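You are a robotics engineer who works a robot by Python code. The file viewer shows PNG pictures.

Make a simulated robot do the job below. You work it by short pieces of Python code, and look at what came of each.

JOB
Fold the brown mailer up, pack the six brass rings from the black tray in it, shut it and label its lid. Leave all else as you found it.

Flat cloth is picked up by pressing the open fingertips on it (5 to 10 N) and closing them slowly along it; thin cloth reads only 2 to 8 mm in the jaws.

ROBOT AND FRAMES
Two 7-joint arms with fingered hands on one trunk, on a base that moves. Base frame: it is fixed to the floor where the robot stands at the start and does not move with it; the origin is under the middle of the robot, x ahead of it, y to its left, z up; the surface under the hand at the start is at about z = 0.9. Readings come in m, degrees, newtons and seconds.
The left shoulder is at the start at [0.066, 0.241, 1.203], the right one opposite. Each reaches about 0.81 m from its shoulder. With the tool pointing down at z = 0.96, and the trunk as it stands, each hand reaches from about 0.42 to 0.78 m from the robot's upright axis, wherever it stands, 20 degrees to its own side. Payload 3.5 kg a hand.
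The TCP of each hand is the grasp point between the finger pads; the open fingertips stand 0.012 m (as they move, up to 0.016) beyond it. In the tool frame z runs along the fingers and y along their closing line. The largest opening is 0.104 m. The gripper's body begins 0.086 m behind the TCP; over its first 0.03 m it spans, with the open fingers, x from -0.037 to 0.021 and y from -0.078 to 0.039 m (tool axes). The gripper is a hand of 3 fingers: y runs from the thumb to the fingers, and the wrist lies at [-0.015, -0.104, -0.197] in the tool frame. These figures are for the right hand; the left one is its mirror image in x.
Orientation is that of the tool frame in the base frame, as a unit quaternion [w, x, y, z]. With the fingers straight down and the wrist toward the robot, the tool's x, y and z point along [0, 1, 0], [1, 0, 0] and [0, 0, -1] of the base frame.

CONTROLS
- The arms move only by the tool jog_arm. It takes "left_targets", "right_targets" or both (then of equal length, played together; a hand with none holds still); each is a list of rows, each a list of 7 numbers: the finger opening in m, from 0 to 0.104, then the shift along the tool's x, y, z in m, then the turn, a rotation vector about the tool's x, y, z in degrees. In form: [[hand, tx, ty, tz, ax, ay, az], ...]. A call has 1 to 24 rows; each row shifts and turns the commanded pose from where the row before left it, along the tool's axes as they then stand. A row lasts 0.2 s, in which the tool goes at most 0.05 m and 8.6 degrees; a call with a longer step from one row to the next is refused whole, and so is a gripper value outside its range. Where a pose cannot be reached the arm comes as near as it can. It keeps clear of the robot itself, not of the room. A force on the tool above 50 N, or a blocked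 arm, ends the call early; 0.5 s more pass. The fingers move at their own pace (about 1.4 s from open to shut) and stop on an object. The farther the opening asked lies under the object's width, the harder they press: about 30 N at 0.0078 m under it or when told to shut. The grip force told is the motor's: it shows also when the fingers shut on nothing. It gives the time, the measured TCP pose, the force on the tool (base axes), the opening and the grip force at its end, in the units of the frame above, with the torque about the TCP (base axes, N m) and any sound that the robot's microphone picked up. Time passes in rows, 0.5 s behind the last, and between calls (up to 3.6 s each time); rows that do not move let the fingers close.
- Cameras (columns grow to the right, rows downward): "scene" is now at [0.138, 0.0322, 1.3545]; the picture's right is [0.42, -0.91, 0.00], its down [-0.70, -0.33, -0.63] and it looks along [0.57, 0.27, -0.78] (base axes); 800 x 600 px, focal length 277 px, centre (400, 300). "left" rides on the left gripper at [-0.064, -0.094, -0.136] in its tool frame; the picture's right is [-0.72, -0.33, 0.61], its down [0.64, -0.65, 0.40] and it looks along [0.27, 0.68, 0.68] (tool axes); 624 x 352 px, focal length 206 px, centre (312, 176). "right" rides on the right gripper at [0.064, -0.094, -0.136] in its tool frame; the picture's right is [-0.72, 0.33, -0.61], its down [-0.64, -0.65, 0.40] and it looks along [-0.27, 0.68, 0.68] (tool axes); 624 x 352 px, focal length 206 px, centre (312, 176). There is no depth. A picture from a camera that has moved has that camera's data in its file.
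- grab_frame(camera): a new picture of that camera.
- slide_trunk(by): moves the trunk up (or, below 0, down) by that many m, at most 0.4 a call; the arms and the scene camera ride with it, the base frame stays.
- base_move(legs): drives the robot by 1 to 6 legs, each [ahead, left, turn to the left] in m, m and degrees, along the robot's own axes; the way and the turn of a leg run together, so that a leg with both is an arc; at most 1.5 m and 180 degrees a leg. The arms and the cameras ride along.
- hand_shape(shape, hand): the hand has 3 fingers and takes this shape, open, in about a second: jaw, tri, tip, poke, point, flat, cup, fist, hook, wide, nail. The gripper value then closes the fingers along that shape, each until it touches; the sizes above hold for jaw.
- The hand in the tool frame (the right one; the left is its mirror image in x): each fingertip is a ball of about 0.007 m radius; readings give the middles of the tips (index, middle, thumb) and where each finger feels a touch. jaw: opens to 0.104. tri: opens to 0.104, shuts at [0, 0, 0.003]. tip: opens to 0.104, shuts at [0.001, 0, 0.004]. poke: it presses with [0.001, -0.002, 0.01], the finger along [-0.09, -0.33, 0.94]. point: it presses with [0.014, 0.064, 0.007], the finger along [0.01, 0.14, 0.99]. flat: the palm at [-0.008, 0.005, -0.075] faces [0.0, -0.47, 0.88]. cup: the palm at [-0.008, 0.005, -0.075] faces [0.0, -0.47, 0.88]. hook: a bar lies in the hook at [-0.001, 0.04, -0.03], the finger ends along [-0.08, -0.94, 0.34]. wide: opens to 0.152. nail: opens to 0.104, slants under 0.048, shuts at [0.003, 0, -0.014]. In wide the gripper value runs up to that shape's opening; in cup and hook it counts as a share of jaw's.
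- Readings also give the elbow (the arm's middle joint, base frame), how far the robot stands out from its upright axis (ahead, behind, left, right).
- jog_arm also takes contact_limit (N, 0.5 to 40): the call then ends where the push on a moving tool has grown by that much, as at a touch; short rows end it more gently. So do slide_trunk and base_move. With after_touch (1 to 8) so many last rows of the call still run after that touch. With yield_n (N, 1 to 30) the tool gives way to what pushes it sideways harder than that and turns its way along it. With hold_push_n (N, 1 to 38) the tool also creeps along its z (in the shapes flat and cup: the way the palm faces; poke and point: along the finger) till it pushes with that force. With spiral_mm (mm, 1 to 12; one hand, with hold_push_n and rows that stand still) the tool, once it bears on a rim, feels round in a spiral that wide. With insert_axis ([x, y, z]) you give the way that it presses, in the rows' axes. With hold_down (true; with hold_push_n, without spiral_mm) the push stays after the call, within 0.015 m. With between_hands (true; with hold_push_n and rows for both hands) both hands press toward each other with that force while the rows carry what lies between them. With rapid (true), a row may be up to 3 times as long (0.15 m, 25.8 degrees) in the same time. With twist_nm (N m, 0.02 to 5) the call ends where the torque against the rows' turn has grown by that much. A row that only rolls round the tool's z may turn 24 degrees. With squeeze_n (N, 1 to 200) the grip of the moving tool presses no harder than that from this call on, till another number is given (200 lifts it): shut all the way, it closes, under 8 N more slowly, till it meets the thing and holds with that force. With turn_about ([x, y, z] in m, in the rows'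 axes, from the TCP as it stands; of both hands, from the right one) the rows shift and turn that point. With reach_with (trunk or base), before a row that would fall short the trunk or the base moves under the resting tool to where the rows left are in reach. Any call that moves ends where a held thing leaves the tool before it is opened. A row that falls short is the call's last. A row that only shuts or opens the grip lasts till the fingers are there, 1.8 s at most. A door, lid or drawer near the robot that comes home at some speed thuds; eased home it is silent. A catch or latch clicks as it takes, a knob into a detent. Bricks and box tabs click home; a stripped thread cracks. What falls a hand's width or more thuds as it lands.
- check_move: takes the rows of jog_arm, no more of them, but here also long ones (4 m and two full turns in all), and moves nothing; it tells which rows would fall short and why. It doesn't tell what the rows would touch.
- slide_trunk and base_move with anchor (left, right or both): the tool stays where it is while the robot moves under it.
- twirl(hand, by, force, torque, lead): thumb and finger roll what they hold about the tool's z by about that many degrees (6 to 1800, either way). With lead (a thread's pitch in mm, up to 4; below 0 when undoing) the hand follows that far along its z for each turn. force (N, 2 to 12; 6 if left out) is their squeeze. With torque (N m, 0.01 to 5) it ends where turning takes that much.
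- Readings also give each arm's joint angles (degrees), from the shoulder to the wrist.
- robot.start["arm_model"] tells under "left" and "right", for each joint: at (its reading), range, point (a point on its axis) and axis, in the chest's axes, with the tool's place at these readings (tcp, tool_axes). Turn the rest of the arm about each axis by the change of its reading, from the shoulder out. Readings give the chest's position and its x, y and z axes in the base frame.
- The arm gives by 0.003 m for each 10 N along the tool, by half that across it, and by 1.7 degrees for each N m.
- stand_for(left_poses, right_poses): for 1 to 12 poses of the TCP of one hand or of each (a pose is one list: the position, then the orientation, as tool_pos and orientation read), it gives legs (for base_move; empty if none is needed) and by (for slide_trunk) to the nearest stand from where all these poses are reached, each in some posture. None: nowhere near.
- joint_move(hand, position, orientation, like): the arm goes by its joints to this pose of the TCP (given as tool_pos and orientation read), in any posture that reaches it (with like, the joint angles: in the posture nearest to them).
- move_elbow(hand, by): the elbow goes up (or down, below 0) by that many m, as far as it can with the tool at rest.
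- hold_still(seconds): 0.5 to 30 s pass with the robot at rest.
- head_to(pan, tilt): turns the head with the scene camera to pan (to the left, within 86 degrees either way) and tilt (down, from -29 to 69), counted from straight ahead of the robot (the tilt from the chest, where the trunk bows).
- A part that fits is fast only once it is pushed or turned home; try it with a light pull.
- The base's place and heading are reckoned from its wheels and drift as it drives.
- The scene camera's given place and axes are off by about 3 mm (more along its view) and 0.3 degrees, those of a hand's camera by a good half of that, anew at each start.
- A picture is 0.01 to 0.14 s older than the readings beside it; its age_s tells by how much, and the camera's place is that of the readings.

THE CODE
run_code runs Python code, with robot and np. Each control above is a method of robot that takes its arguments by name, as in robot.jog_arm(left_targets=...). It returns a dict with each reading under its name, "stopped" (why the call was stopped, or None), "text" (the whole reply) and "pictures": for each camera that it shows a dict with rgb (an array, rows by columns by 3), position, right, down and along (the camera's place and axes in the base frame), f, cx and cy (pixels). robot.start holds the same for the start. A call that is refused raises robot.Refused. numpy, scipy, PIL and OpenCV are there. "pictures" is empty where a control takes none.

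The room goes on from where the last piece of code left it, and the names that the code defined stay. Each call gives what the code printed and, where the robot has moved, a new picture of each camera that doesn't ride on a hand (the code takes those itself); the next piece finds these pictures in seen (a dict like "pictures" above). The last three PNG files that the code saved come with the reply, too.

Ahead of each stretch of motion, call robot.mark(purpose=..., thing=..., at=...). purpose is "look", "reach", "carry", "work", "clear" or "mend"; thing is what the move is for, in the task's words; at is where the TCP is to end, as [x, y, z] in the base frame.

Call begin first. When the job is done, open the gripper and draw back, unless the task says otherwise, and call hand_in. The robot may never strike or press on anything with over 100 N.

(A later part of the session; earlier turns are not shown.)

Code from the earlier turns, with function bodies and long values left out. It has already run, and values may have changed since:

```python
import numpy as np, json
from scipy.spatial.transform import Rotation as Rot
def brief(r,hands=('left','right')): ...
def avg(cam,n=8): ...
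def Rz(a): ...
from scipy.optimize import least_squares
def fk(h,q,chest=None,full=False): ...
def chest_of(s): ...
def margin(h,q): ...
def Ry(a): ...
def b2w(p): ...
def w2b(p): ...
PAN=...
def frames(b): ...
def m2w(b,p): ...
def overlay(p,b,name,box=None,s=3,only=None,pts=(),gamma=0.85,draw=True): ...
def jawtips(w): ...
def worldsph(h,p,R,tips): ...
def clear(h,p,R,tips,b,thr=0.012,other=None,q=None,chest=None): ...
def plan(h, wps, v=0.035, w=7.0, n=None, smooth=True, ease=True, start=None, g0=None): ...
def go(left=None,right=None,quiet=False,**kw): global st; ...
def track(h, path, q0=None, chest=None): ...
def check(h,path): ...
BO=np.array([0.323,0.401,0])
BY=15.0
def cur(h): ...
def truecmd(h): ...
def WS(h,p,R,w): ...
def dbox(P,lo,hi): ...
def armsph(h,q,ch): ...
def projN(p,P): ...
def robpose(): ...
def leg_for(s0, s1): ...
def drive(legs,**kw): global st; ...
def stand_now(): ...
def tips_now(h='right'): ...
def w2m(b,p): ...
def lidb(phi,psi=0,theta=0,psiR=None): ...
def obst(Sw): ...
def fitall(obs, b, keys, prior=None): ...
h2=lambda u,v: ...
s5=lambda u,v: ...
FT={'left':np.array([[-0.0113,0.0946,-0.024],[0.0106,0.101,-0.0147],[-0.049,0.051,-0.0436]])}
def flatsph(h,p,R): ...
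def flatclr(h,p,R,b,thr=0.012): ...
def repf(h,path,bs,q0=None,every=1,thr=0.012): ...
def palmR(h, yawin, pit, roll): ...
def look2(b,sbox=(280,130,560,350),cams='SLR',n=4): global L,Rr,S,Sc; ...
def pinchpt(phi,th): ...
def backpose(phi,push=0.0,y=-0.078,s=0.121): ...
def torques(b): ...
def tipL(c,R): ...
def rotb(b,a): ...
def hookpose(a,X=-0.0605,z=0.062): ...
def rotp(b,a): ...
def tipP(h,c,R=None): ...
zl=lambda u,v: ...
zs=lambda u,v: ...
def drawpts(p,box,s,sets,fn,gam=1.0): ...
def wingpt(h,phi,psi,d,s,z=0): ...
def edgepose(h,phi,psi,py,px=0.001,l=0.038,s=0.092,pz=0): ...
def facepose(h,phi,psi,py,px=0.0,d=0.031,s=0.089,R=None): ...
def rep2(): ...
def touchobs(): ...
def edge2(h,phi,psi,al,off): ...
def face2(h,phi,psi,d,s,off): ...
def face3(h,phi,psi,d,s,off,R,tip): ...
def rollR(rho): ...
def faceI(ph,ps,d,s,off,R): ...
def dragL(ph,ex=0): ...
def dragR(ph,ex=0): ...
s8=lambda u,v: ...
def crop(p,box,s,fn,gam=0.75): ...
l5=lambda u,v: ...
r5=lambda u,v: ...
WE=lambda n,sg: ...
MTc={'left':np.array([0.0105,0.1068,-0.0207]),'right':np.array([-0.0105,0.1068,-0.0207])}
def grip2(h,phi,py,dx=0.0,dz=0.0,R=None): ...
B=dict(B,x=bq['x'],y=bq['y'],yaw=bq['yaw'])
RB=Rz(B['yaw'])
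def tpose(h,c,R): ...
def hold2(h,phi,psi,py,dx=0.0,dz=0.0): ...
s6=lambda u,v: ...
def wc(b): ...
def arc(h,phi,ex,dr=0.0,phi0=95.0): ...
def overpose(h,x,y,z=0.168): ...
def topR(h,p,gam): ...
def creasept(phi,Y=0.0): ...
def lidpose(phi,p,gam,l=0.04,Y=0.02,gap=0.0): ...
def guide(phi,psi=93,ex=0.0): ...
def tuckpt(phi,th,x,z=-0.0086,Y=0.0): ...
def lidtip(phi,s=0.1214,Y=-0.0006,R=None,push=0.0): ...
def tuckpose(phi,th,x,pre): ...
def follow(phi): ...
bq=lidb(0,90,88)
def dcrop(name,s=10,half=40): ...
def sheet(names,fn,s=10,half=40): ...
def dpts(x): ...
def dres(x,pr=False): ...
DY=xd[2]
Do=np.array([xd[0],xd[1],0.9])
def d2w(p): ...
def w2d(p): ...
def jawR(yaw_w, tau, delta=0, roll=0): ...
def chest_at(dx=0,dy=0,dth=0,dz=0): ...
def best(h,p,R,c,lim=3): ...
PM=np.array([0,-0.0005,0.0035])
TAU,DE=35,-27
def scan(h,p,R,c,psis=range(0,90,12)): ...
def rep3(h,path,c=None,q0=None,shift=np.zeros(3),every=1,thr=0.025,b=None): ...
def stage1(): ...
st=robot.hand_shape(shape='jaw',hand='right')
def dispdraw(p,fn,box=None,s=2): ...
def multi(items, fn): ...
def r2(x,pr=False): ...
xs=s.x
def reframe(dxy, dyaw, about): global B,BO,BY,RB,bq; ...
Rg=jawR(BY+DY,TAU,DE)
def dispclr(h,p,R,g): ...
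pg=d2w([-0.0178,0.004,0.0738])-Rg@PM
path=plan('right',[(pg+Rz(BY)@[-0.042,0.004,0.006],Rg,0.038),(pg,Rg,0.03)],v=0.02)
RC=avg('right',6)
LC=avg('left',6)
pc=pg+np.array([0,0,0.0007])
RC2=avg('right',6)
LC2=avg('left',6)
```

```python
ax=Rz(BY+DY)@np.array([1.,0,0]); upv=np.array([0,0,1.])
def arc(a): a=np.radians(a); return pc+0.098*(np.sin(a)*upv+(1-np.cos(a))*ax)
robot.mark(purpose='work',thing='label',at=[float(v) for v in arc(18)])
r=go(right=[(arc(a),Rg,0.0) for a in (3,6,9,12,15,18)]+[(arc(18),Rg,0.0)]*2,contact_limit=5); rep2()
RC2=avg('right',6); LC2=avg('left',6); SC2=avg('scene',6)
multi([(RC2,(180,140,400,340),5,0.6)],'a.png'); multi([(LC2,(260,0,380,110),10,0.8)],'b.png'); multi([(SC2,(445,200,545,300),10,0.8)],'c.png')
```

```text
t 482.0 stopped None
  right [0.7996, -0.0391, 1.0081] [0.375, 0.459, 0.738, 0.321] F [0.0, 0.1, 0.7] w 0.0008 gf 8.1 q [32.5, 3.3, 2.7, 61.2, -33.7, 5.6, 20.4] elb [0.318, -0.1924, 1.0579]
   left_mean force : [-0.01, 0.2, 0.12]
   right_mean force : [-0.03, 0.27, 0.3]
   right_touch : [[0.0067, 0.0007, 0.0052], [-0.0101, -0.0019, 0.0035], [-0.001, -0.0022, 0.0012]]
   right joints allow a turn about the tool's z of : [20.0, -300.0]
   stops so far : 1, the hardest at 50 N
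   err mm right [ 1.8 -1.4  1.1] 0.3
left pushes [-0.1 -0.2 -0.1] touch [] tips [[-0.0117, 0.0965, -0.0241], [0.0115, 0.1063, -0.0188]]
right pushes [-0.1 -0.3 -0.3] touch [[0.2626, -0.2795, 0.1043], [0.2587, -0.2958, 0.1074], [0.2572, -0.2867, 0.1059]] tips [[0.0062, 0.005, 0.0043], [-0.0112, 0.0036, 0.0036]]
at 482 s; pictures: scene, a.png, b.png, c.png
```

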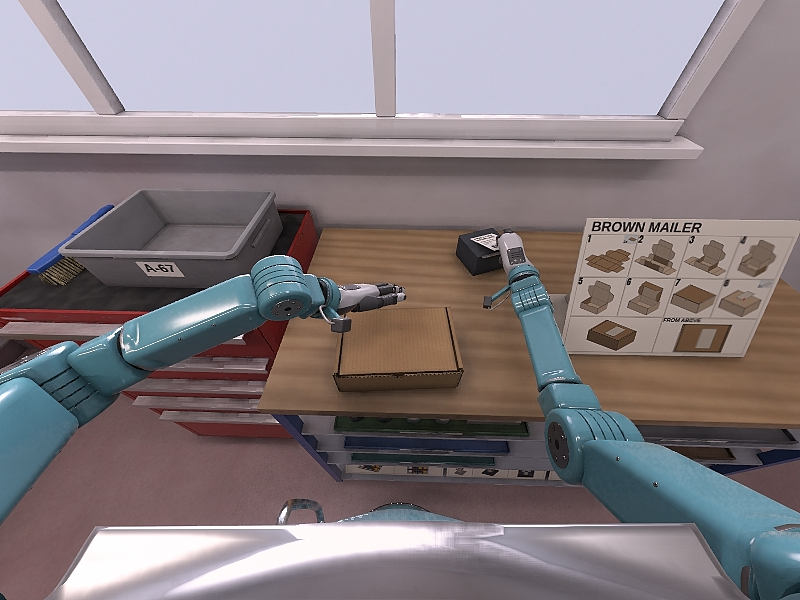

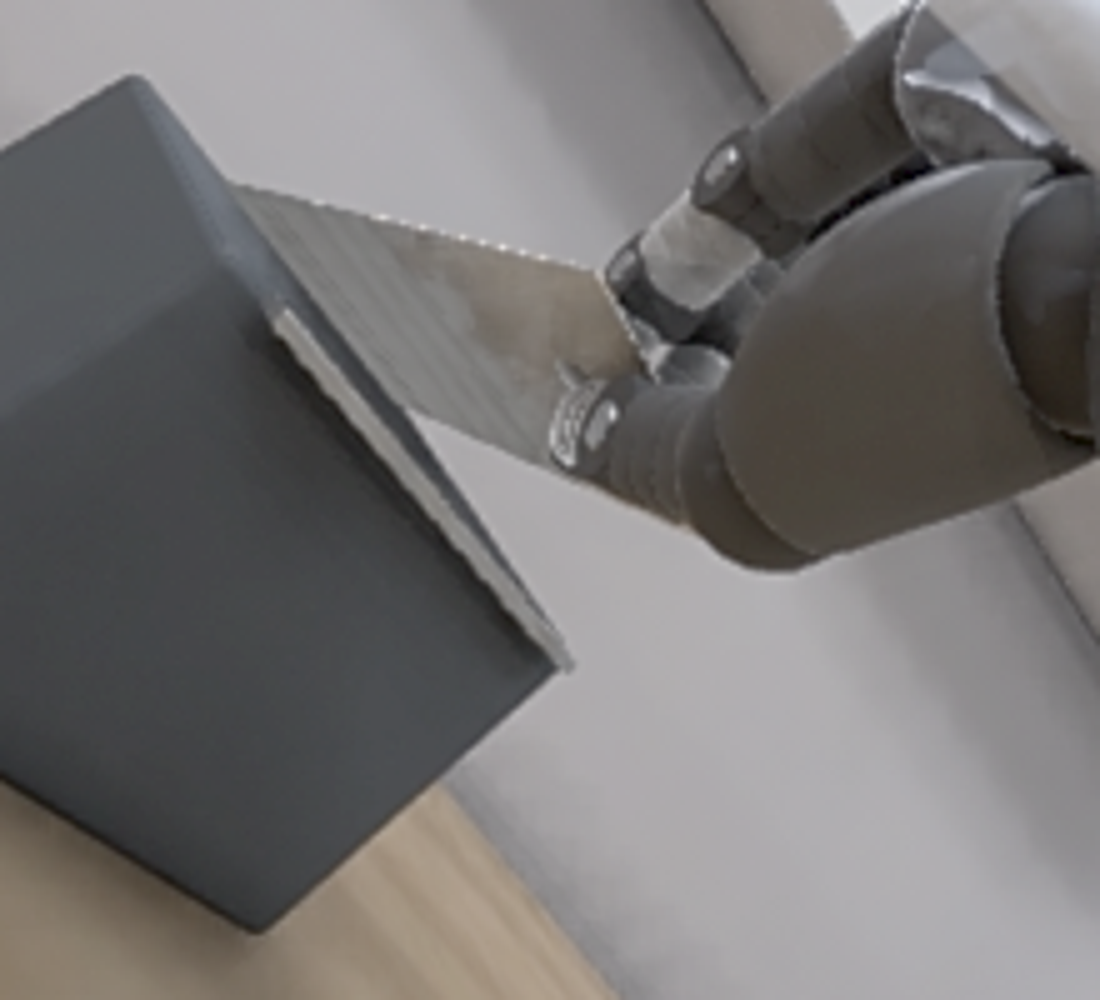

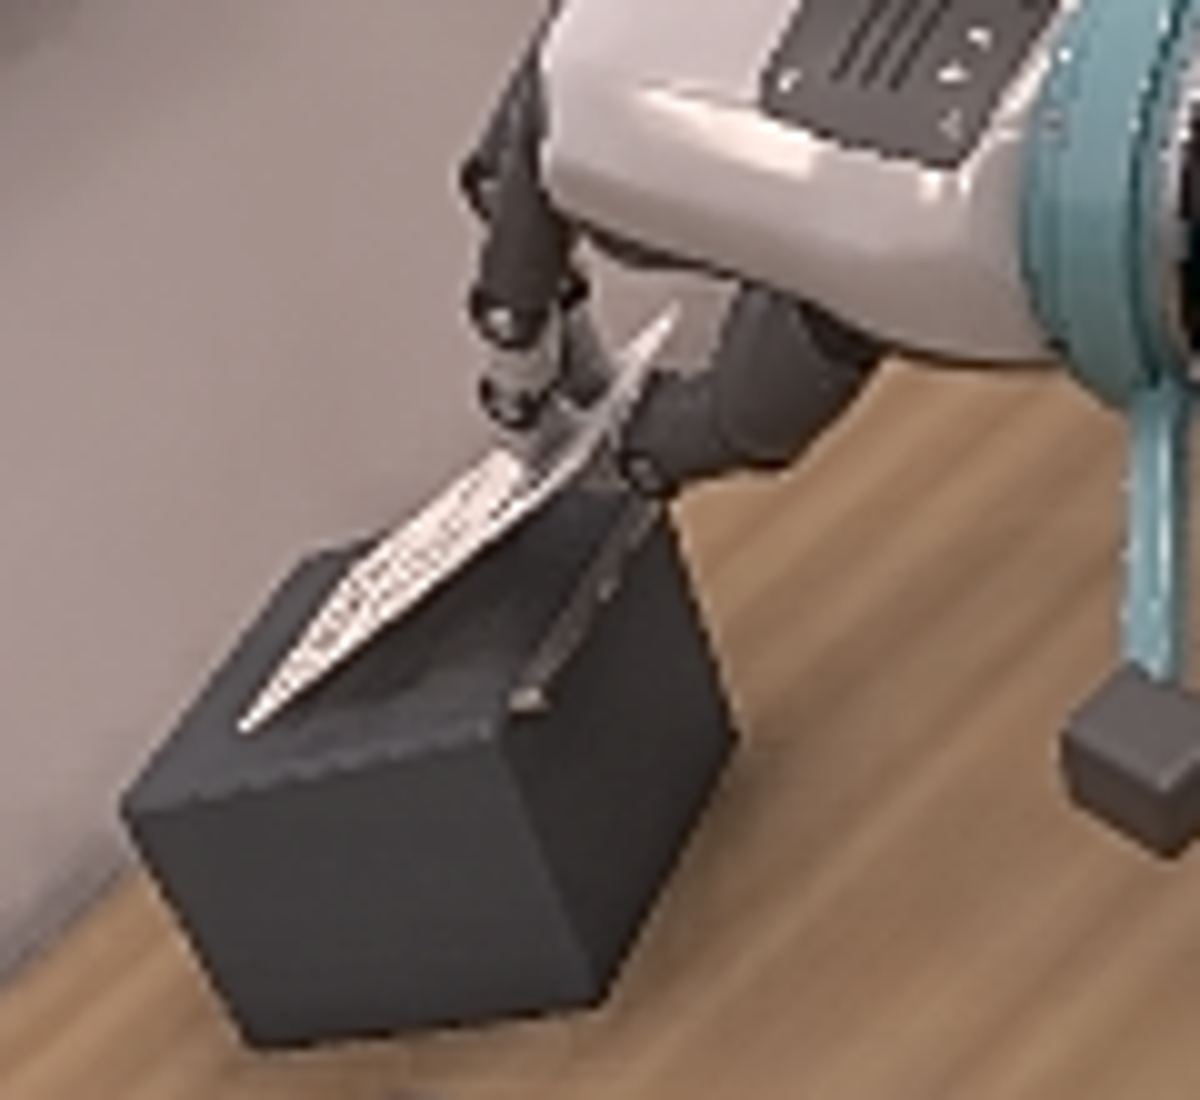

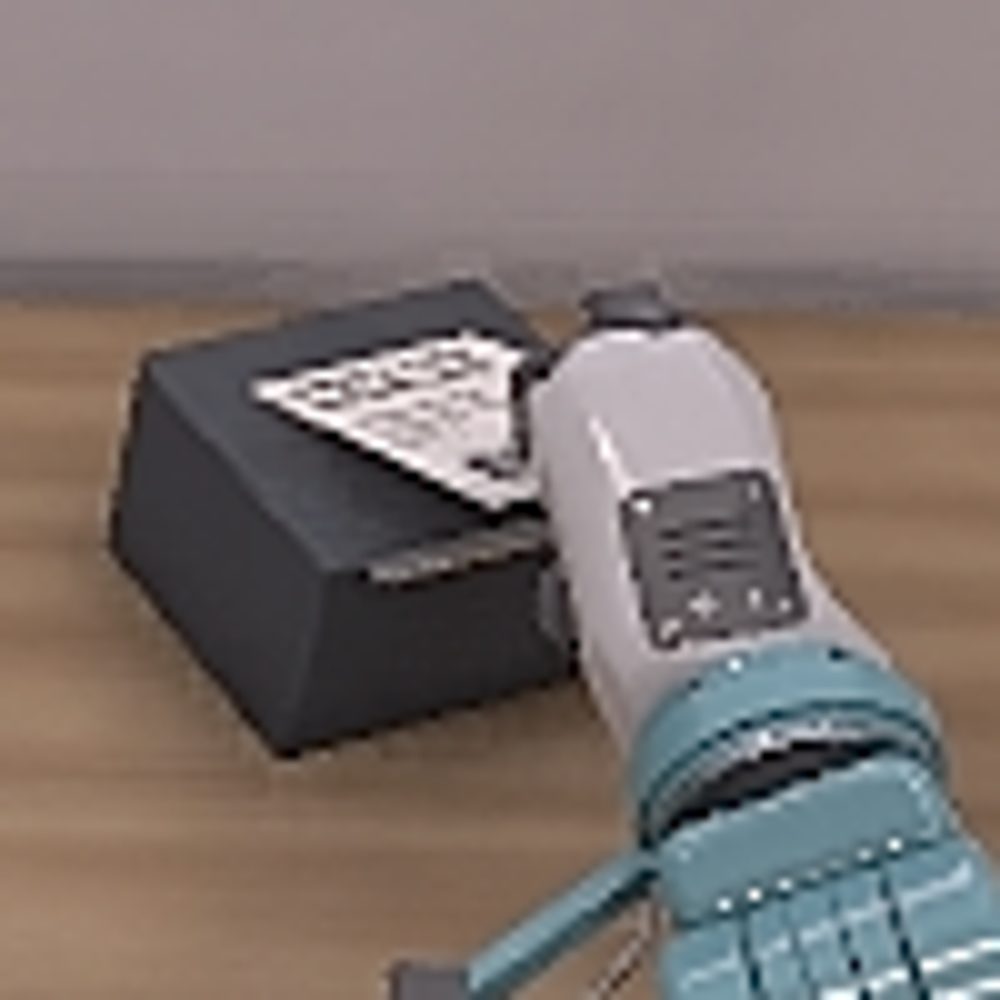

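```python
print(FT,MTc)
o,hd=robpose(); ch=chest_of(st)
LEG=[-0.13,0.12,0]; cP=chest_at(*LEG[:2]); shP=Rz(hd)@np.array([LEG[0],LEG[1],0])
Rp=jawR(B['yaw'],TAU,DE); YL=-0.0197
pp=m2w(B,[-0.038,YL+0.004,0.079+0.03])-Rp@PM
def sphR(p,R,g,q,c): return np.vstack([WS('right',p,R,g),armsph('right',q,c)[6:]])
def sphL(p,R,q,c): return np.vstack([flatsph('left',p,R)[0],armsph('left',q,c)[6:]])
def gap(A_,B_):
    D=np.linalg.norm(A_[:,None,:3]-B_[None,:,:3],axis=-1)-A_[:,None,3]-B_[None,:,3]; i,j=np.unravel_index(D.argmin(),D.shape)
    return round(float(D.min()),3),np.round(w2m(B,A_[i,:3]),2).tolist(),np.round(w2m(B,B_[j,:3]),2).tolist()
qR=np.array([6,-3,-30,95,-91,-49,68.]); qR=track('right',[(pp,Rp,0)],qR,cP)[0]; print(np.round(qR))
for yaw in (45,60,75,85):
  for pit,roll in ((30,90),(40,90),(32,70)):
    Rl_=palmR('left',yaw,pit,roll); x=tpose('left',[0.046,YL,0.089],Rl_)
    q=track('left',[x],np.array(st['left_joint angles']),cP)[0]
    if q is None: print(yaw,pit,'no'); continue
    tp=[np.round(w2m(B,x[0]+x[1]@t),3).tolist() for t in FT['left']]
    print(yaw,pit,roll,np.round(q).astype(int).tolist(),int(margin('left',q)),gap(sphL(x[0],x[1],q,cP),sphR(pp,Rp,0.01,qR,cP)),tp)
print('now tips',[np.round(w2m(B,t),3) for t in tips_now('left')])
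```

```text
{'left': array([[-0.0113,  0.0946, -0.024 ],
       [ 0.0106,  0.101 , -0.0147],
       [-0.049 ,  0.051 , -0.0436]]), 'right': array([[ 0.0113,  0.0946, -0.024 ],
       [-0.0106,  0.101 , -0.0147],
       [ 0.049 ,  0.051 , -0.0436]])} {'left': array([ 0.0105,  0.1068, -0.0207]), 'right': array([-0.0105,  0.1068, -0.0207])}
[  8.  -2. -32.  96. -87. -51.  65.]
45 30 90 [67, 4, -74, 68, 49, -59, 20] 26 (-0.007, [-0.03, -0.02, 0.11], [-0.03, -0.03, 0.12]) [[0.022, -0.027, 0.093], [0.042, -0.015, 0.083], [-0.035, -0.023, 0.114]]
45 40 90 [74, -3, -75, 56, 59, -67, 15] 20 (-0.013, [-0.05, 0.02, 0.15], [-0.05, 0.01, 0.16]) [[0.023, -0.027, 0.095], [0.041, -0.015, 0.084], [-0.031, -0.027, 0.123]]
45 32 70 [65, 3, -68, 65, 57, -59, 27] 25 (-0.013, [-0.05, 0.02, 0.15], [-0.05, 0.01, 0.16]) [[0.025, -0.029, 0.1], [0.04, -0.017, 0.084], [-0.026, -0.03, 0.133]]
60 30 90 [68, 4, -69, 58, 64, -56, -10] 26 (-0.005, [-0.03, -0.0, 0.11], [-0.03, -0.01, 0.12]) [[0.021, -0.02, 0.093], [0.043, -0.014, 0.083], [-0.033, -0.002, 0.114]]
60 40 90 [77, -3, -77, 46, 73, -64, -12] 19 (-0.013, [-0.03, -0.01, 0.12], [-0.03, -0.01, 0.12]) [[0.021, -0.021, 0.095], [0.043, -0.014, 0.084], [-0.03, -0.006, 0.123]]
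60 32 70 [66, 0, -60, 51, 70, -63, -4] 23 (-0.014, [-0.03, -0.0, 0.14], [-0.03, -0.0, 0.14]) [[0.023, -0.024, 0.1], [0.041, -0.016, 0.084], [-0.026, -0.011, 0.133]]
75 30 90 [74, -4, -70, 33, 87, -58, -47] 19 (0.012, [-0.03, 0.02, 0.11], [-0.03, -0.01, 0.12]) [[0.022, -0.014, 0.093], [0.045, -0.014, 0.083], [-0.026, 0.018, 0.114]]
75 40 no
75 32 no
85 30 no
85 40 no
85 32 no
now tips [array([ 0.069, -0.008,  0.14 ]), array([0.088, 0.003, 0.128]), array([ 0.025, -0.006,  0.17 ])]
at 482 s; pictures: scene
```

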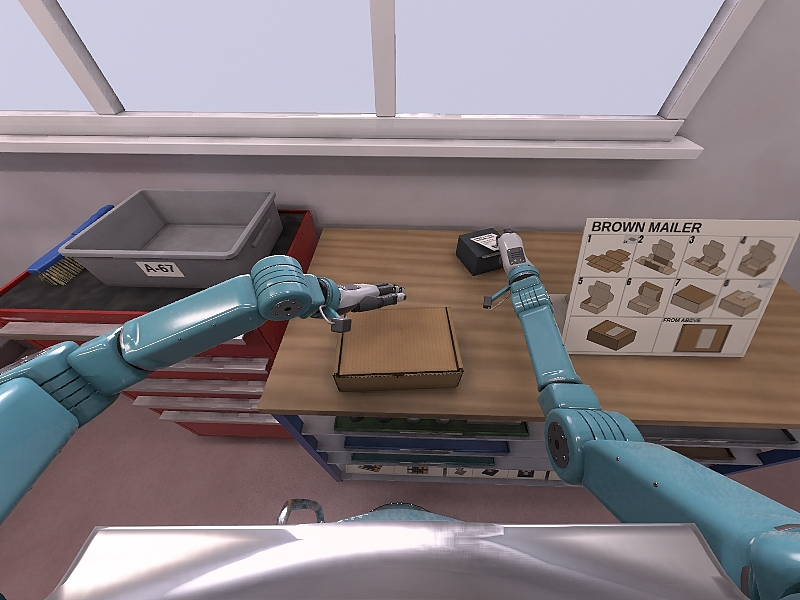

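```python
for LEG in ([-0.12,0.12,-12],[-0.11,0.14,-18]):
    cP=chest_at(*LEG); qR=track('right',[(pp,Rp,0)],np.array([6,-3,-30,95,-91,-49,68.]),cP)[0]; print(LEG,np.round(qR),margin('right',qR),np.round(w2b(fk('right',qR,cP,True)[2][3]),3))
    for yaw in (70,80,90):
      for pit,roll in ((25,90),(35,90),(30,60),(30,35),(40,35)):
        Rl_=palmR('left',yaw,pit,roll); x=tpose('left',[0.046,-0.014,0.089],Rl_)
        q=track('left',[x],np.array(st['left_joint angles']),cP)[0]
        if q is None: print('  ',yaw,pit,'no'); continue
        ob=obst(sphL(x[0],x[1],q,cP)); k=min(ob,key=ob.get)
        print('  ',yaw,pit,roll,np.round(q).astype(int).tolist(),int(margin('left',q)),gap(sphL(x[0],x[1],q,cP),sphR(pp,Rp,0.01,qR,cP)),k,round(ob[k],3))
```

```text
[-0.12, 0.12, -12] [ 17.  -3. -46.  87. -82. -54.  68.] 20.041850829359646 [-0.358 -0.411  1.017]
   70 25 90 [61, 26, -65, 76, 71, -52, -17] 49 (0.015, [-0.03, 0.02, 0.11], [-0.03, -0.01, 0.12]) bench 0.075
   70 35 90 [67, 22, -66, 71, 69, -64, -14] 44 (0.008, [-0.03, 0.02, 0.12], [-0.03, -0.01, 0.12]) bench 0.076
   70 30 60 [59, 20, -53, 66, 79, -67, -4] 43 (-0.004, [-0.02, 0.0, 0.14], [-0.03, -0.0, 0.14]) bench 0.077
   70 30 35 [56, 18, -46, 61, 87, -69, 9] 40 (0.012, [-0.0, 0.01, 0.16], [-0.03, -0.0, 0.15]) bench 0.079
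   70 40 35 [63, 14, -48, 56, 81, -77, 16] 36 (0.016, [-0.0, 0.0, 0.17], [-0.03, -0.0, 0.15]) bench 0.079
   80 25 90 [60, 21, -56, 63, 78, -60, -40] 43 (0.027, [-0.02, 0.03, 0.11], [-0.03, -0.01, 0.12]) bench 0.075
   80 35 90 [67, 18, -60, 60, 74, -69, -34] 40 (0.02, [-0.02, 0.03, 0.12], [-0.03, -0.01, 0.13]) bench 0.076
   80 30 60 [63, 14, -47, 50, 81, -75, -23] 36 (0.005, [-0.01, 0.02, 0.14], [-0.03, -0.0, 0.15]) bench 0.077
   80 30 35 [63, 11, -42, 41, 88, -80, -10] 33 (0.017, [0.0, 0.01, 0.16], [-0.03, -0.0, 0.15]) bench 0.079
   80 40 35 [69, 7, -46, 36, 83, -85, -3] 30 (0.019, [0.0, 0.0, 0.17], [-0.03, -0.0, 0.15]) bench 0.079
   90 25 90 [63, 13, -47, 45, 80, -69, -62] 35 (0.039, [-0.01, 0.04, 0.11], [-0.03, -0.01, 0.13]) bench 0.075
   90 35 90 [70, 11, -54, 44, 76, -74, -55] 33 (0.032, [-0.01, 0.04, 0.12], [-0.03, -0.0, 0.14]) bench 0.076
   90 30 no
   90 30 no
   90 40 no
[-0.11, 0.14, -18] [ 17.  -4. -48.  86. -82. -50.  68.] 19.0763167073018 [-0.369 -0.393  1.018]
   70 25 90 [59, 34, -66, 85, 66, -51, -7] 57 (0.015, [-0.03, 0.02, 0.11], [-0.03, -0.01, 0.12]) bench 0.075
   70 35 90 [65, 30, -67, 81, 67, -63, -5] 51 (0.008, [-0.03, 0.02, 0.12], [-0.03, -0.01, 0.12]) bench 0.076
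   70 30 60 [57, 29, -56, 77, 79, -62, 5] 52 (-0.004, [-0.02, 0.0, 0.14], [-0.03, -0.0, 0.14]) bench 0.077
   70 30 35 [52, 26, -46, 73, 86, -66, 17] 49 (0.012, [-0.0, 0.01, 0.16], [-0.03, -0.0, 0.15]) bench 0.079
   70 40 35 [60, 24, -51, 69, 84, -73, 25] 41 (0.016, [-0.0, 0.0, 0.17], [-0.03, -0.0, 0.15]) bench 0.079
   80 25 90 [58, 30, -59, 74, 77, -56, -31] 53 (0.027, [-0.02, 0.03, 0.11], [-0.03, -0.01, 0.12]) bench 0.075
   80 35 90 [64, 26, -60, 72, 73, -67, -25] 47 (0.02, [-0.02, 0.03, 0.12], [-0.03, -0.01, 0.13]) bench 0.076
   80 30 60 [59, 24, -50, 64, 84, -71, -14] 43 (0.005, [-0.01, 0.02, 0.14], [-0.03, -0.0, 0.15]) bench 0.077
   80 30 35 [57, 21, -44, 58, 91, -76, 0] 39 (0.017, [0.0, 0.01, 0.16], [-0.03, -0.0, 0.15]) bench 0.079
   80 40 35 [63, 18, -46, 55, 84, -83, 8] 32 (0.019, [0.0, 0.0, 0.17], [-0.03, -0.0, 0.15]) bench 0.079
   90 25 90 [59, 24, -50, 60, 81, -66, -52] 46 (0.039, [-0.01, 0.04, 0.11], [-0.03, -0.01, 0.13]) bench 0.075
   90 35 90 [66, 22, -58, 59, 78, -71, -44] 43 (0.032, [-0.01, 0.04, 0.12], [-0.03, -0.0, 0.14]) bench 0.076
   90 30 60 [63, 17, -45, 46, 84, -80, -32] 34 (0.017, [-0.01, 0.03, 0.14], [-0.03, -0.0, 0.15]) bench 0.077
   90 30 35 [65, 13, -40, 33, 89, -87, -20] 28 (0.023, [0.01, 0.02, 0.16], [-0.03, -0.0, 0.15]) bench 0.079
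   90 40 35 [70, 10, -44, 32, 83, -90, -12] 25 (0.022, [0.01, 0.0, 0.16], [-0.03, -0.0, 0.15]) bench 0.079
at 482 s; pictures: none, as the robot has not moved
```

```python
s0=stand_now(); s1=[s0[0]-0.112,s0[1]+0.148,s0[2]-18]; leg=leg_for(s0,s1); print(s0,s1,leg)
pcar=b2w([0.27,-0.505,1.075])
path=plan('right',[(arc(28)+0.002*upv,Rg,0),(arc(33)+0.02*upv+Rz(BY)@[-0.008,0.004,0],Rg,0),(b2w([0.345,-0.532,1.075]),Rg,0),(pcar,Rg,0)],v=0.022)
qq=rep3('right',path); check('right',path)
def standT(s):
    # rigid motion of things riding on the base from the present stand to s
    R_=Rz(s[2]-s0[2]); a=b2w([s0[0],s0[1],0]); b_=b2w([s[0],s[1],0]); return lambda p,R=None:(b_+R_@(p-a), None if R is None else R_@R)
for f in (0,0.25,0.5,0.75,1):
    T=standT([s0[i]+(s1[i]-s0[i])*f for i in range(3)]); c=T(*ch); pr,Rr_=T(pcar,Rg); pl,Rl=T(*cur('left'))
    A_=sphL(pl,Rl,np.array(st['left_joint angles']),c); B_=sphR(pr,Rr_,0,qq[-1],c)
    print(f,{k:round(v,2) for k,v in obst(np.vstack([A_,B_])).items() if v<0.2},flatclr('left',pl,Rl,bq,0.04),clear('right',pr,Rr_,jawtips(0),bq,0.04),gap(A_,B_)[0],np.round(w2m(B,pr),3))
```

```text
[np.float64(-0.32202194477318574), np.float64(-0.3047732489066132), np.float64(1.4630166365810986)] [np.float64(-0.43402194477318573), np.float64(-0.15677324890661323), np.float64(-16.5369833634189)] [-0.13098293306664807, 0.1325752553416761, -18.0]
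0 [ 0.401 -0.558  1.018] [33, 4, 1, 61, -26, 4, 13] 26 {'disp': 0.011, 'card': 0.048} []
1 [ 0.401 -0.554  1.039] [33, 5, -2, 66, -23, -1, 14] 28 {'disp': 0.03, 'card': 0.056} []
2 [ 0.395 -0.55   1.055] [32, 7, -5, 71, -25, -6, 17] 29 {'disp': 0.047, 'card': 0.066} []
3 [ 0.379 -0.544  1.066] [29, 9, -7, 79, -26, -11, 21] 31 {'disp': 0.064, 'card': 0.075} []
4 [ 0.357 -0.536  1.074] [25, 9, -7, 86, -23, -14, 17] 31 {'disp': 0.08, 'card': 0.088} []
5 [ 0.338 -0.529  1.075] [22, 9, -8, 92, -23, -17, 18] 31 {'disp': 0.091, 'card': 0.102} []
6 [ 0.319 -0.523  1.075] [19, 9, -9, 97, -25, -19, 19] 31 {'disp': 0.102, 'card': 0.115} []
7 [ 0.299 -0.515  1.075] [15, 9, -9, 102, -27, -21, 20] 31 {'disp': 0.116, 'bench': 0.126} []
8 [ 0.279 -0.508  1.075] [12, 9, -11, 106, -30, -22, 22] 31 {'bench': 0.126, 'disp': 0.131} []
9 [ 0.27  -0.505  1.075] [10, 9, -11, 108, -31, -23, 23] 31 {'bench': 0.126, 'disp': 0.138} []
check right every row is in reach
right fingertips at the last pose, as now bent (base frame): [[0.665, -0.018, 1.076], [0.669, -0.034, 1.08], [0.66, -0.028, 1.068]]
Traceback (most recent call last):
  File "code372", line 12, in <module>
    print(f,{k:round(v,2) for k,v in obst(np.vstack([A_,B_])).items() if v<0.2},flatclr('left',pl,Rl,bq,0.04),clear('right',pr,Rr_,jawtips(0),bq,0.04),gap(A_,B_)[0],np.round(w2m(B,pr),3))
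                                                                                ~~~~~~~^^^^^^^^^^^^^^^^^^^^^^
  File "code279", line 11, in flatclr
    S_,N_=flatsph(h,p,R); F=frames(b); out=[]
                            ~~~~~~^^^
  File "code16", line 26, in frames
    if par: F[n]=F[par]@H@T(Ry(-b.get(n,0)))
                 ~~~~~~^~
ValueError: setting an array element with a sequence. The requested array has an inhomogeneous shape after 2 dimensions. The detected shape was (2, 3) + inhomogeneous part.
at 482 s; pictures: scene
```

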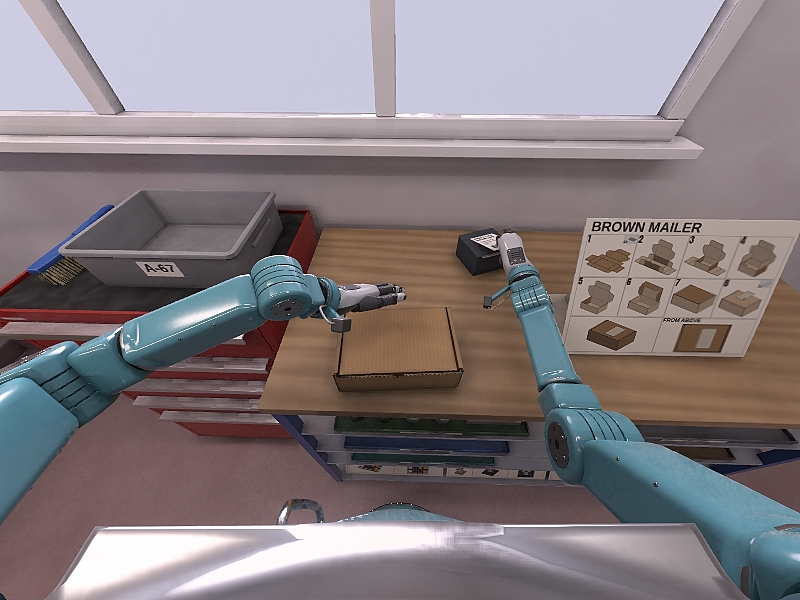

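```python
import linecache, ast
src=None
for k in list(linecache.cache):
    if k.startswith('code'):
        txt=''.join(linecache.cache[k][2])
        try: tree=ast.parse(txt)
        except Exception: continue
        for n in tree.body:
            if isinstance(n,ast.FunctionDef) and n.name in ('T','gap','arc','scan','best','multi','sheet','dres','r2','dpts','rep3','sphR','sphL','dcrop','jawR','stage1'): 
                print(k,n.name)
                if n.name=='T': src=ast.get_source_segment(txt,n)
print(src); exec(src)
for f in (0,0.25,0.5,0.75,1):
    TT=standT([s0[i]+(s1[i]-s0[i])*f for i in range(3)]); c=TT(*ch); pr,Rr_=TT(pcar,Rg); pl,Rl=TT(*cur('left'))
    A_=sphL(pl,Rl,np.array(st['left_joint angles']),c); B_=sphR(pr,Rr_,0,qq[-1],c)
    print(f,{k:round(v,2) for k,v in obst(np.vstack([A_,B_])).items() if v<0.2},flatclr('left',pl,Rl,bq,0.04),clear('right',pr,Rr_,jawtips(0),bq,0.04),gap(A_,B_)[0],np.round(w2m(B,pr),3))
```

```text
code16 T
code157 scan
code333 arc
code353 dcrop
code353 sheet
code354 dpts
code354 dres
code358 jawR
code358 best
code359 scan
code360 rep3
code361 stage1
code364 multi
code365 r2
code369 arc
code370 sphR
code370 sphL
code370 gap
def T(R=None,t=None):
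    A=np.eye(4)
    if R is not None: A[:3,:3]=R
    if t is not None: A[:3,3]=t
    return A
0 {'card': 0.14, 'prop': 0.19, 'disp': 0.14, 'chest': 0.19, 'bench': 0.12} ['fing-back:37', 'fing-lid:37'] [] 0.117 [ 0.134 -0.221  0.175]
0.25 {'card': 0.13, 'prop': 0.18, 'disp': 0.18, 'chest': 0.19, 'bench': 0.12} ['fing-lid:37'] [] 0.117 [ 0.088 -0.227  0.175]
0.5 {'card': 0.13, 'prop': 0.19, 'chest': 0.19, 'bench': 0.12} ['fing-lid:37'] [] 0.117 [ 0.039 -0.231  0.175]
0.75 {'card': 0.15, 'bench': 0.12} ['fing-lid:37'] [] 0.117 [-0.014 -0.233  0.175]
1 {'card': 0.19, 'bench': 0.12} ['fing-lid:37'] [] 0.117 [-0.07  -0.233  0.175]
at 482 s; pictures: none, as the robot has not moved
```

```python
robot.mark(purpose='carry',thing='label',at=[float(v) for v in pp])
r=go(right=path[:3],contact_limit=5); rep2()
RC2=avg('right',4); LC2=avg('left',4)
multi([(RC2,(150,120,400,352),4,0.6)],'a.png'); multi([(LC2,(250,0,380,110),9,0.8)],'b.png')
```

```text
t 484.6 stopped None
  right [0.7927, -0.0297, 1.0565] [0.375, 0.459, 0.738, 0.321] F [0.3, -0.1, 0.8] w 0.0002 gf 8.4 q [32.3, 8.4, -6.4, 71.8, -29.2, -6.5, 24.1] elb [0.3261, -0.2139, 1.0551]
   right_touch : [[0.0062, -0.0001, 0.0032], [-0.0099, -0.0024, 0.0029], [-0.0001, -0.0024, 0.0019]]
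   right joints allow a turn about the tool's z of : [20.0, -300.0]
   stops so far : 1, the hardest at 50 N
   err mm right [-1.2 -0.8  1.8] 0.3
left pushes [0.3 0.3 0.3] touch [] tips [[-0.0117, 0.0965, -0.0241], [0.0115, 0.1063, -0.0188]]
right pushes [-0.2  0.2 -0.8] touch [[0.2575, -0.2684, 0.1532], [0.255, -0.2843, 0.1556], [0.2548, -0.2747, 0.1536]] tips [[0.0062, 0.005, 0.0043], [-0.0107, 0.0024, 0.0033]]
at 485 s; pictures: scene, a.png, b.png
```

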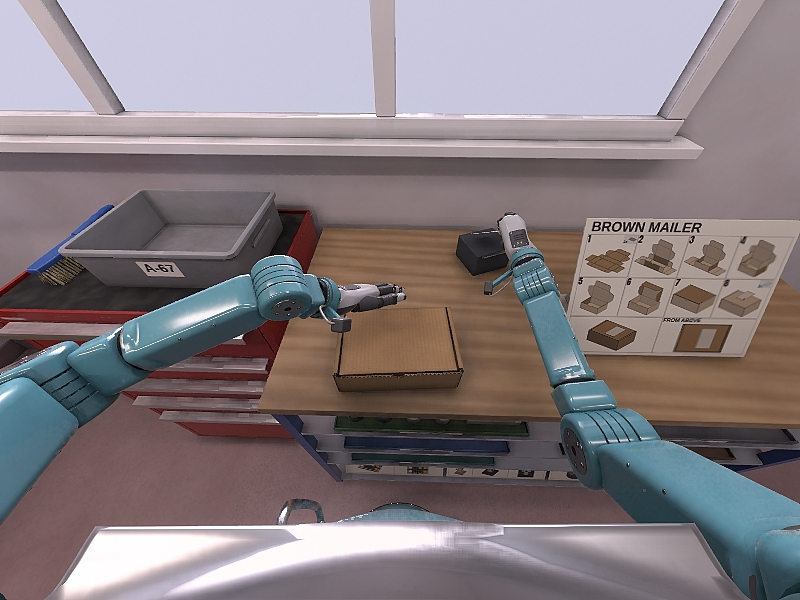

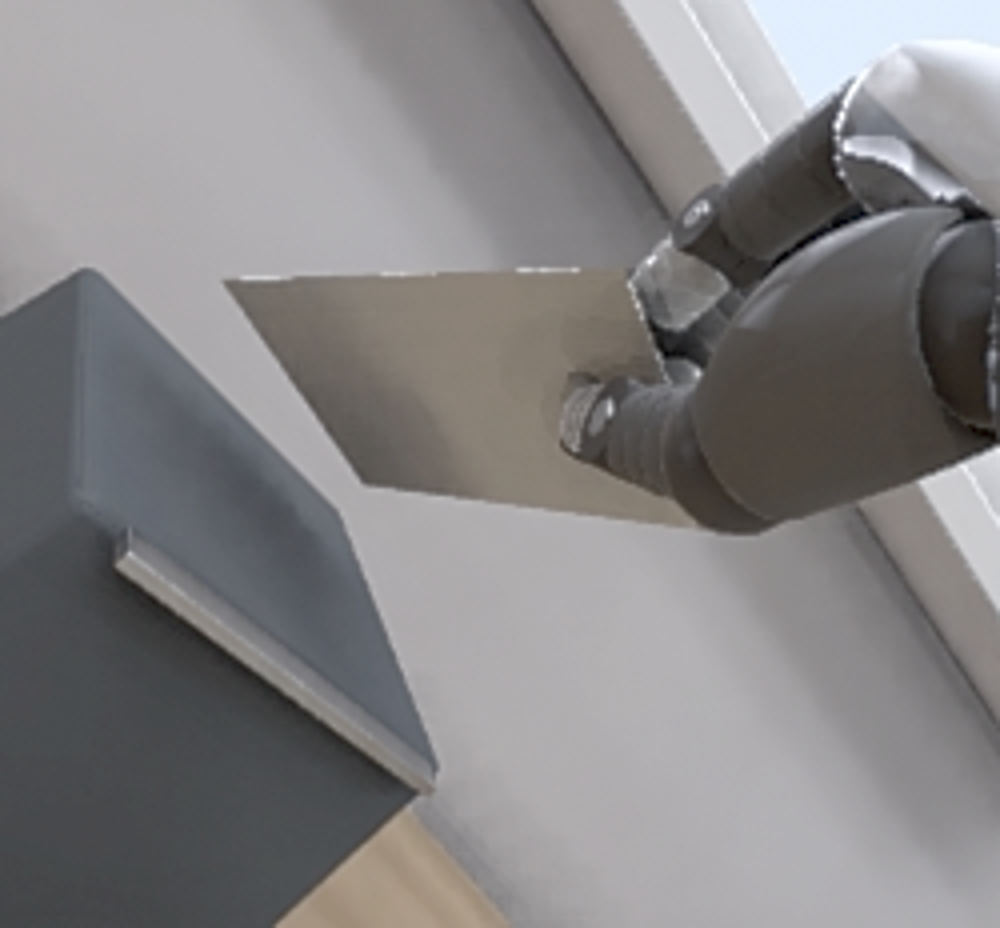

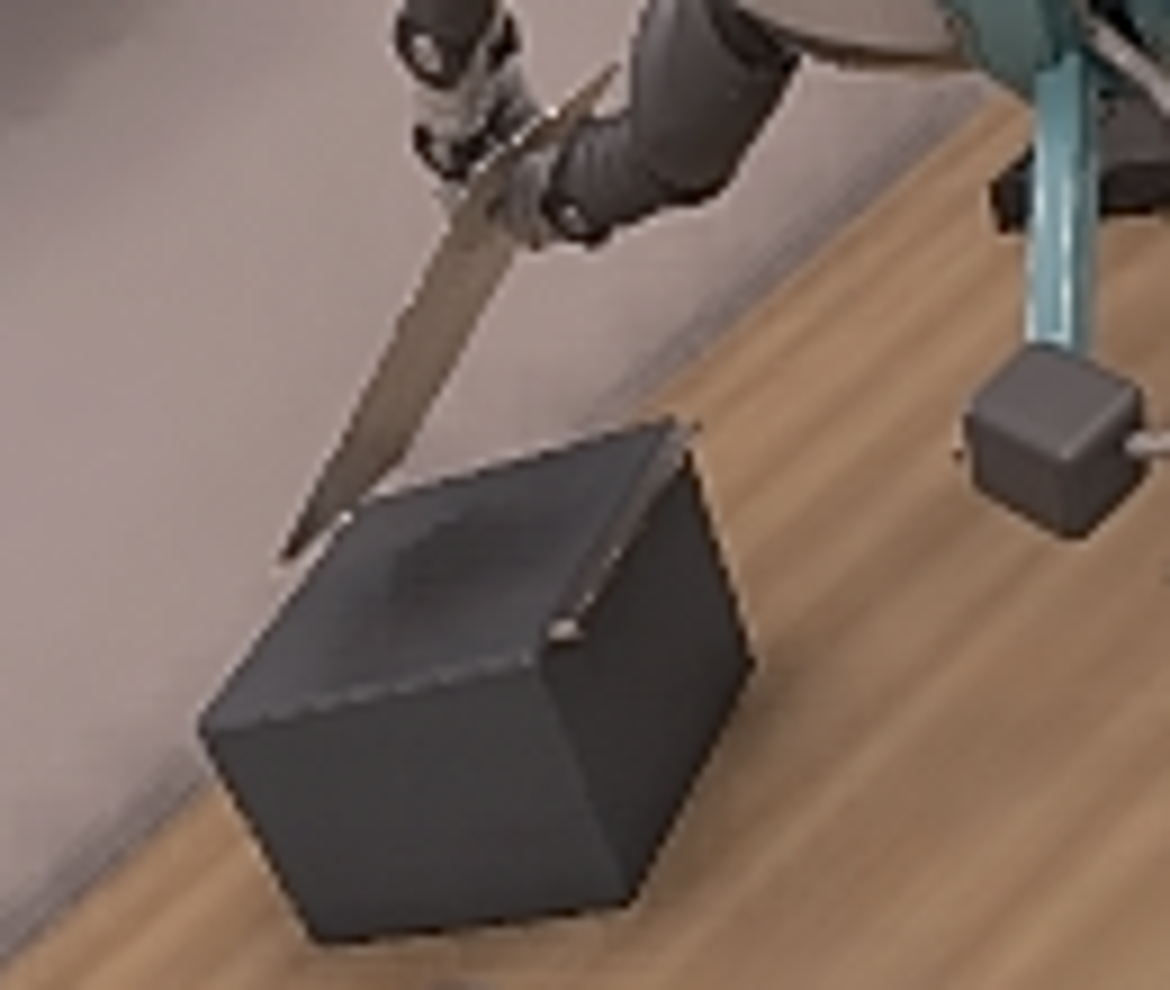

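```python
LL,LW=0.1143,0.0768
LC_={'BL':[LL/2,LW/2,0],'BR':[LL/2,-LW/2,0],'FL':[-LL/2,LW/2,0],'FR':[-LL/2,-LW/2,0]}
def camoff(p,c):
    q=dict(p); off={'L':np.array([0.2,-0.1]),'R':np.array([-0.1,-0.8]),'S':np.array([-2.7+0.3,-1.2-0.4])}[c]
    q['cx']=p['cx']+off[0]; q['cy']=p['cy']+off[1]; return q
def fitlabel(obs,c0,R0,touch=None,flat=False):
    # obs: (pic,(u,v),corner name | (name,name))
    def pose(x): return c0+x[:3],Rot.from_rotvec(x[3:6]).as_matrix()@R0
    def res(x):
        c,R=pose(x); out=[]
        for p,uv,k in obs:
            if isinstance(k,str): out+=list(projN(p,(c+R@LC_[k])[None])[0]-uv)
            else:
                a,b_=c+R@LC_[k[0]]-p['position'],c+R@LC_[k[1]]-p['position']; n=np.cross(a,b_); n/=np.linalg.norm(n)
                d=p['along']+(uv[0]-p['cx'])/p['f']*p['right']+(uv[1]-p['cy'])/p['f']*p['down']; out.append(p['f']*(n@d))
        if touch is not None: out+=list(((touch-c)@R[:,2])/0.001)
        if flat: out+=list(R[:2,2]/0.01)
        return np.array(out)
    s=least_squares(res,np.zeros(6),x_scale=[0.01]*3+[0.1]*3,loss='soft_l1'); print('res',np.round(s.fun,1)); return pose(s.x)
def px(box,s,u,v): return np.array([box[0]+u/s-0.5,box[1]+v/s-0.5])
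pR,RR=cur('right'); tch=np.array(st['right_touch'])@RR.T+pR
R0l=Rz(BY+DY)@Ry(35); c0l=pR+R0l@[0.04,0,0]
a_,b_=camoff(RC2,'R'),camoff(LC2,'L')
cL,RL=fitlabel([(a_,px((150,120),4,222,280),'BL'),(a_,px((150,120),4,363,483),'BR'),(a_,px((150,120),4,627,269),'FL'),(a_,px((150,120),4,690,528),('BR','FR')),(a_,px((150,120),4,665,370),('FL','FR')),
 (b_,px((250,0),9,279,567),'BL'),(b_,px((250,0),9,405,460),'BR'),(b_,px((250,0),9,620,60),'FR')],c0l,R0l,tch)
print('yaw,pitch,roll (bench)',np.round(Rot.from_matrix(Rz(-BY)@RL).as_euler('ZYX',degrees=True),1),'touch in label',np.round((tch-cL)@RL,4))
cT,RT_=RR.T@(cL-pR),RR.T@RL
r=go(right=plan('right',[(b2w([0.35,-0.533,1.074]),Rg,0),(pcar,Rg,0)],v=0.025))
r=drive([leg]); print(truecmd('right'),truecmd('left')); ch=chest_of(st); brief(st)
RC3=avg('right',4); LC3=avg('left',4); SC3=avg('scene',8)
crop(RC3,(0,0,624,352),2,'a.png'); crop(LC3,(0,0,624,352),2,'b.png')
```

```text
res [-0.6 -0.6  0.1  0.5 -0.2  0.2 -0.5 -0.  -1.1  0.7 -0.1 -0.8  0.6 -2.1
  0.6 -0.2 -1.2]
yaw,pitch,roll (bench) [25.2 35.3  7.8] touch in label [[-0.0376  0.0125  0.0006]
 [-0.0457 -0.0016 -0.0002]
 [-0.0418  0.0074 -0.0012]]
t 486.4 stopped None
  right [0.6613, -0.0249, 1.074] [0.376, 0.46, 0.738, 0.322] F [0.0, -0.1, 0.5] w 0.0002 gf 7.7 q [10.5, 9.0, -11.1, 108.1, -30.1, -23.2, 22.3] elb [0.23, -0.2492, 1.0106]
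   right_touch : [[0.0058, -0.0003, 0.0028], [-0.0098, -0.0021, 0.0022], [-0.0001, -0.0022, 0.0031]]
   right joints allow a turn about the tool's z of : [10.0, -290.0]
   stops so far : 1, the hardest at 50 N
   err mm right [-0.   0.5 -1. ] 0.3
t 488.2 stopped None stand [ -0.436  -0.155 -17.037] None [0.605, 0.24, 0.474, 0.334]
[ 0.00124954 -0.00010735 -0.00034652] [-0.00011237 -0.00012729  0.00039068]
t 488.2 stopped None
  left [0.3134, 0.1376, 1.0121] [0.087, 0.844, 0.514, -0.129] F [0.3, 0.2, 0.3] w 0.0958 gf 0.0 q [54.6, 37.4, -65.0, 114.8, 48.8, -62.0, 47.5] elb [0.119, 0.4969, 1.1552]
  right [0.4728, -0.1185, 1.0754] [0.424, 0.575, 0.652, 0.255] F [-0.6, -0.3, 0.6] w 0.0002 gf 8.2 q [10.6, 8.4, -10.9, 108.1, -30.7, -23.3, 22.2] elb [-0.0091, -0.1912, 1.0104]
   right_touch : [[0.0049, 0.0002, 0.0036], [-0.0097, -0.0017, 0.0018], [0.0007, -0.0015, 0.0021]]
   stops so far : 1, the hardest at 50 N
at 488 s; pictures: scene, a.png, b.png
```

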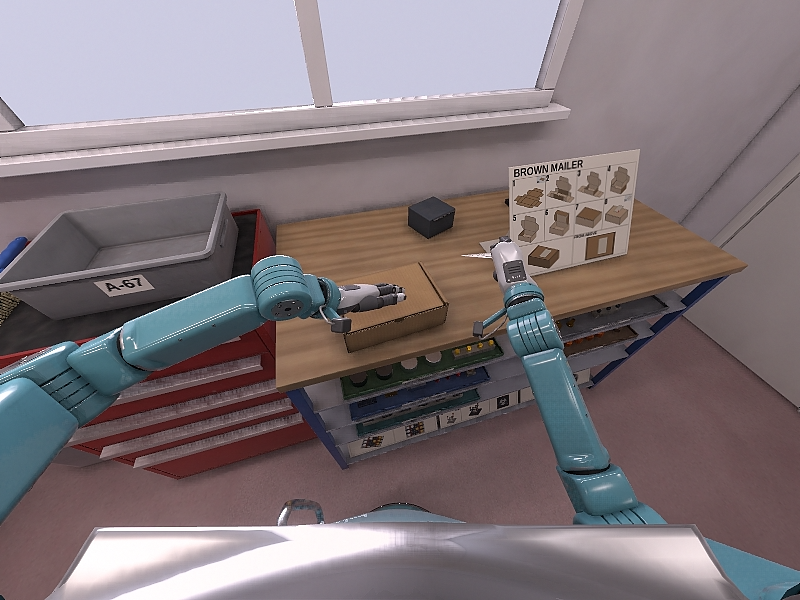

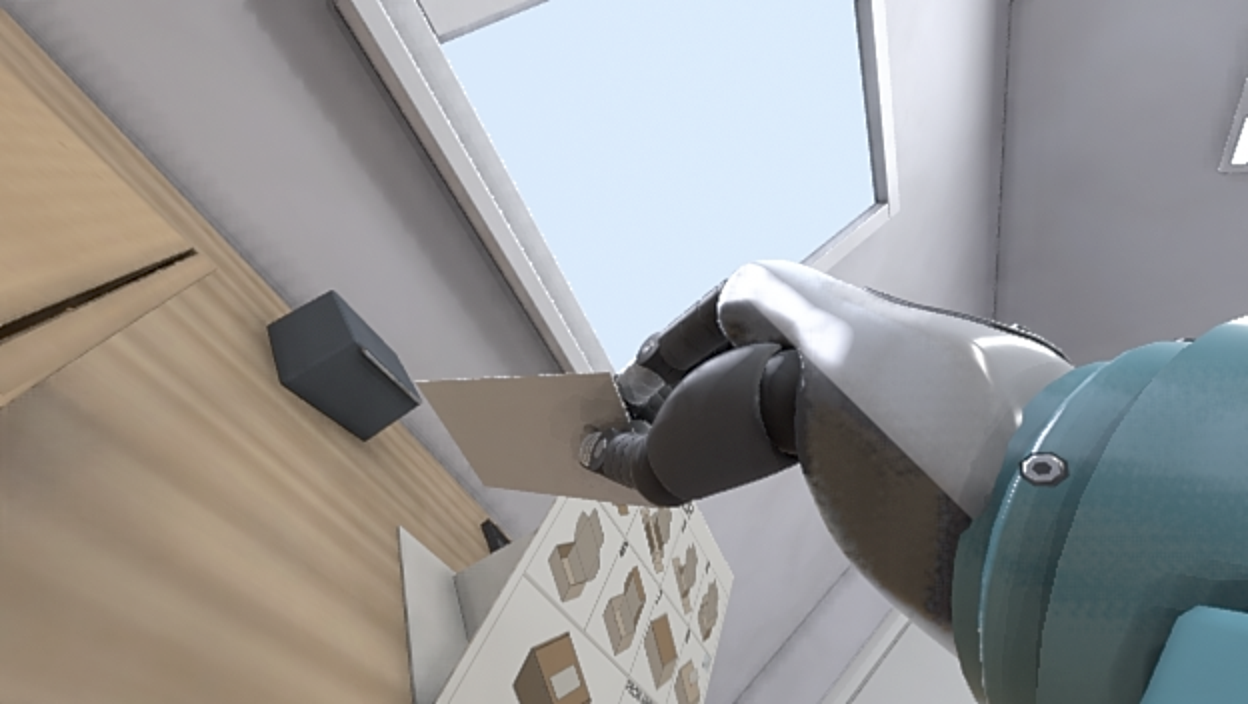

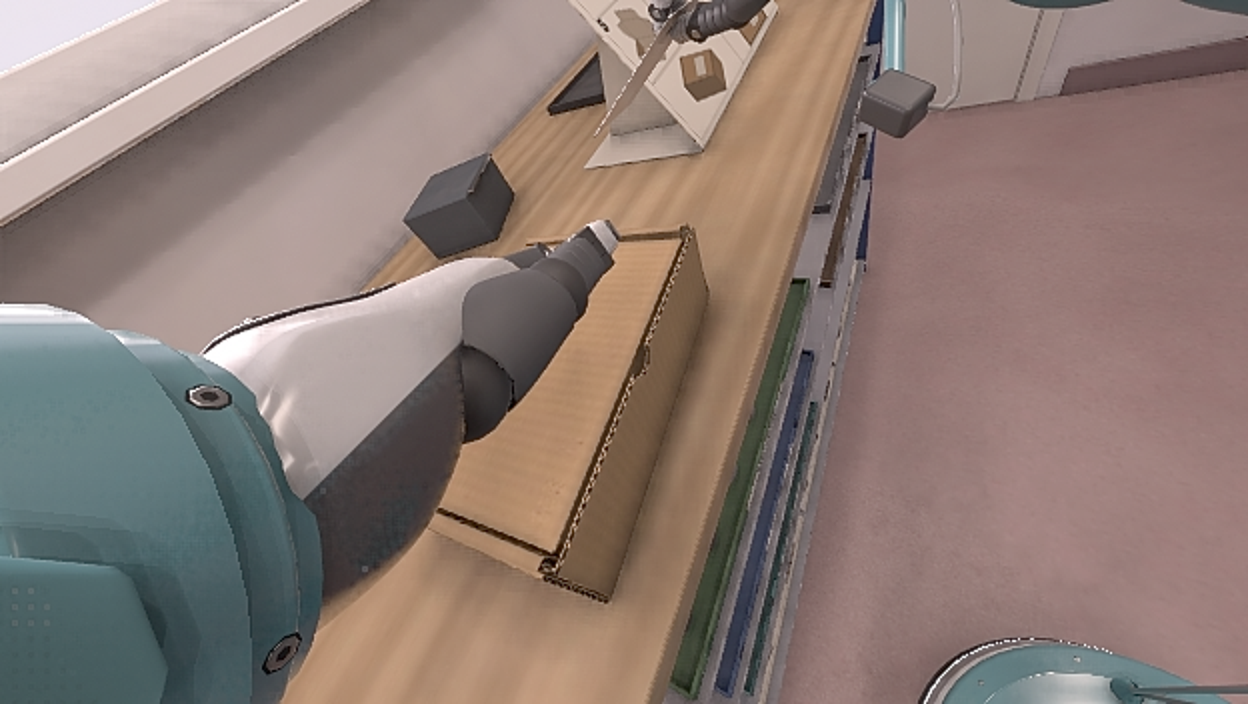

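```python
print({k:v for k,v in PAN.items() if k in('lid','oR','lR','front')})
Fq=frames(bq)
for nm,x in (('hingeL',(0,0.110,-0.0015)),('frontL',(0.158,0.110,-0.0015))): print(nm,np.round(w2m(B,(Fq['lid']@[*x,1])[:3]),4))
overlay(camoff(SC3,'S'),bq,'a.png',(325,250,465,365),10)
overlay(camoff(LC3,'L'),bq,'b.png',(190,95,390,315),6)
overlay(camoff(RC3,'R'),bq,'c.png',(0,40,330,260),4)
```

```text
{'front': ('base', array([[-1.0000000e+00, -1.2246468e-16,  0.0000000e+00, -7.8000000e-02],
       [ 1.2246468e-16, -1.0000000e+00,  0.0000000e+00,  0.0000000e+00],
       [ 0.0000000e+00,  0.0000000e+00,  1.0000000e+00,  0.0000000e+00],
       [ 0.0000000e+00,  0.0000000e+00,  0.0000000e+00,  1.0000000e+00]]), [(0, -0.1185), (0.076, -0.1185), (0.076, 0.1185), (0, 0.1185)]), 'lid': ('back', array([[1.   , 0.   , 0.   , 0.077],
       [0.   , 1.   , 0.   , 0.   ],
       [0.   , 0.   , 1.   , 0.   ],
       [0.   , 0.   , 0.   , 1.   ]]), [(0, -0.11), (0.153, -0.11), (0.153, 0.11), (0, 0.11)]), 'oR': ('base', array([[ 6.123234e-17,  1.000000e+00,  0.000000e+00,  0.000000e+00],
       [-1.000000e+00,  6.123234e-17,  0.000000e+00, -1.215000e-01],
       [ 0.000000e+00,  0.000000e+00,  1.000000e+00,  0.000000e+00],
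       [ 0.000000e+00,  0.000000e+00,  0.000000e+00,  1.000000e+00]]), [(0, -0.08), (0.078, -0.08), (0.078, 0.08), (0, 0.08)]), 'lR': ('oR', array([[1.   , 0.   , 0.   , 0.078],
       [0.   , 1.   , 0.   , 0.   ],
       [0.   , 0.   , 1.   , 0.   ],
       [0.   , 0.   , 0.   , 1.   ]]), [(0, -0.076), (0.007, -0.076), (0.007, 0.076), (0, 0.076)])}
hingeL [0.0797 0.11   0.08  ]
frontL [-0.0783  0.11    0.08  ]
at 488 s; pictures: a.png, b.png, c.png
```

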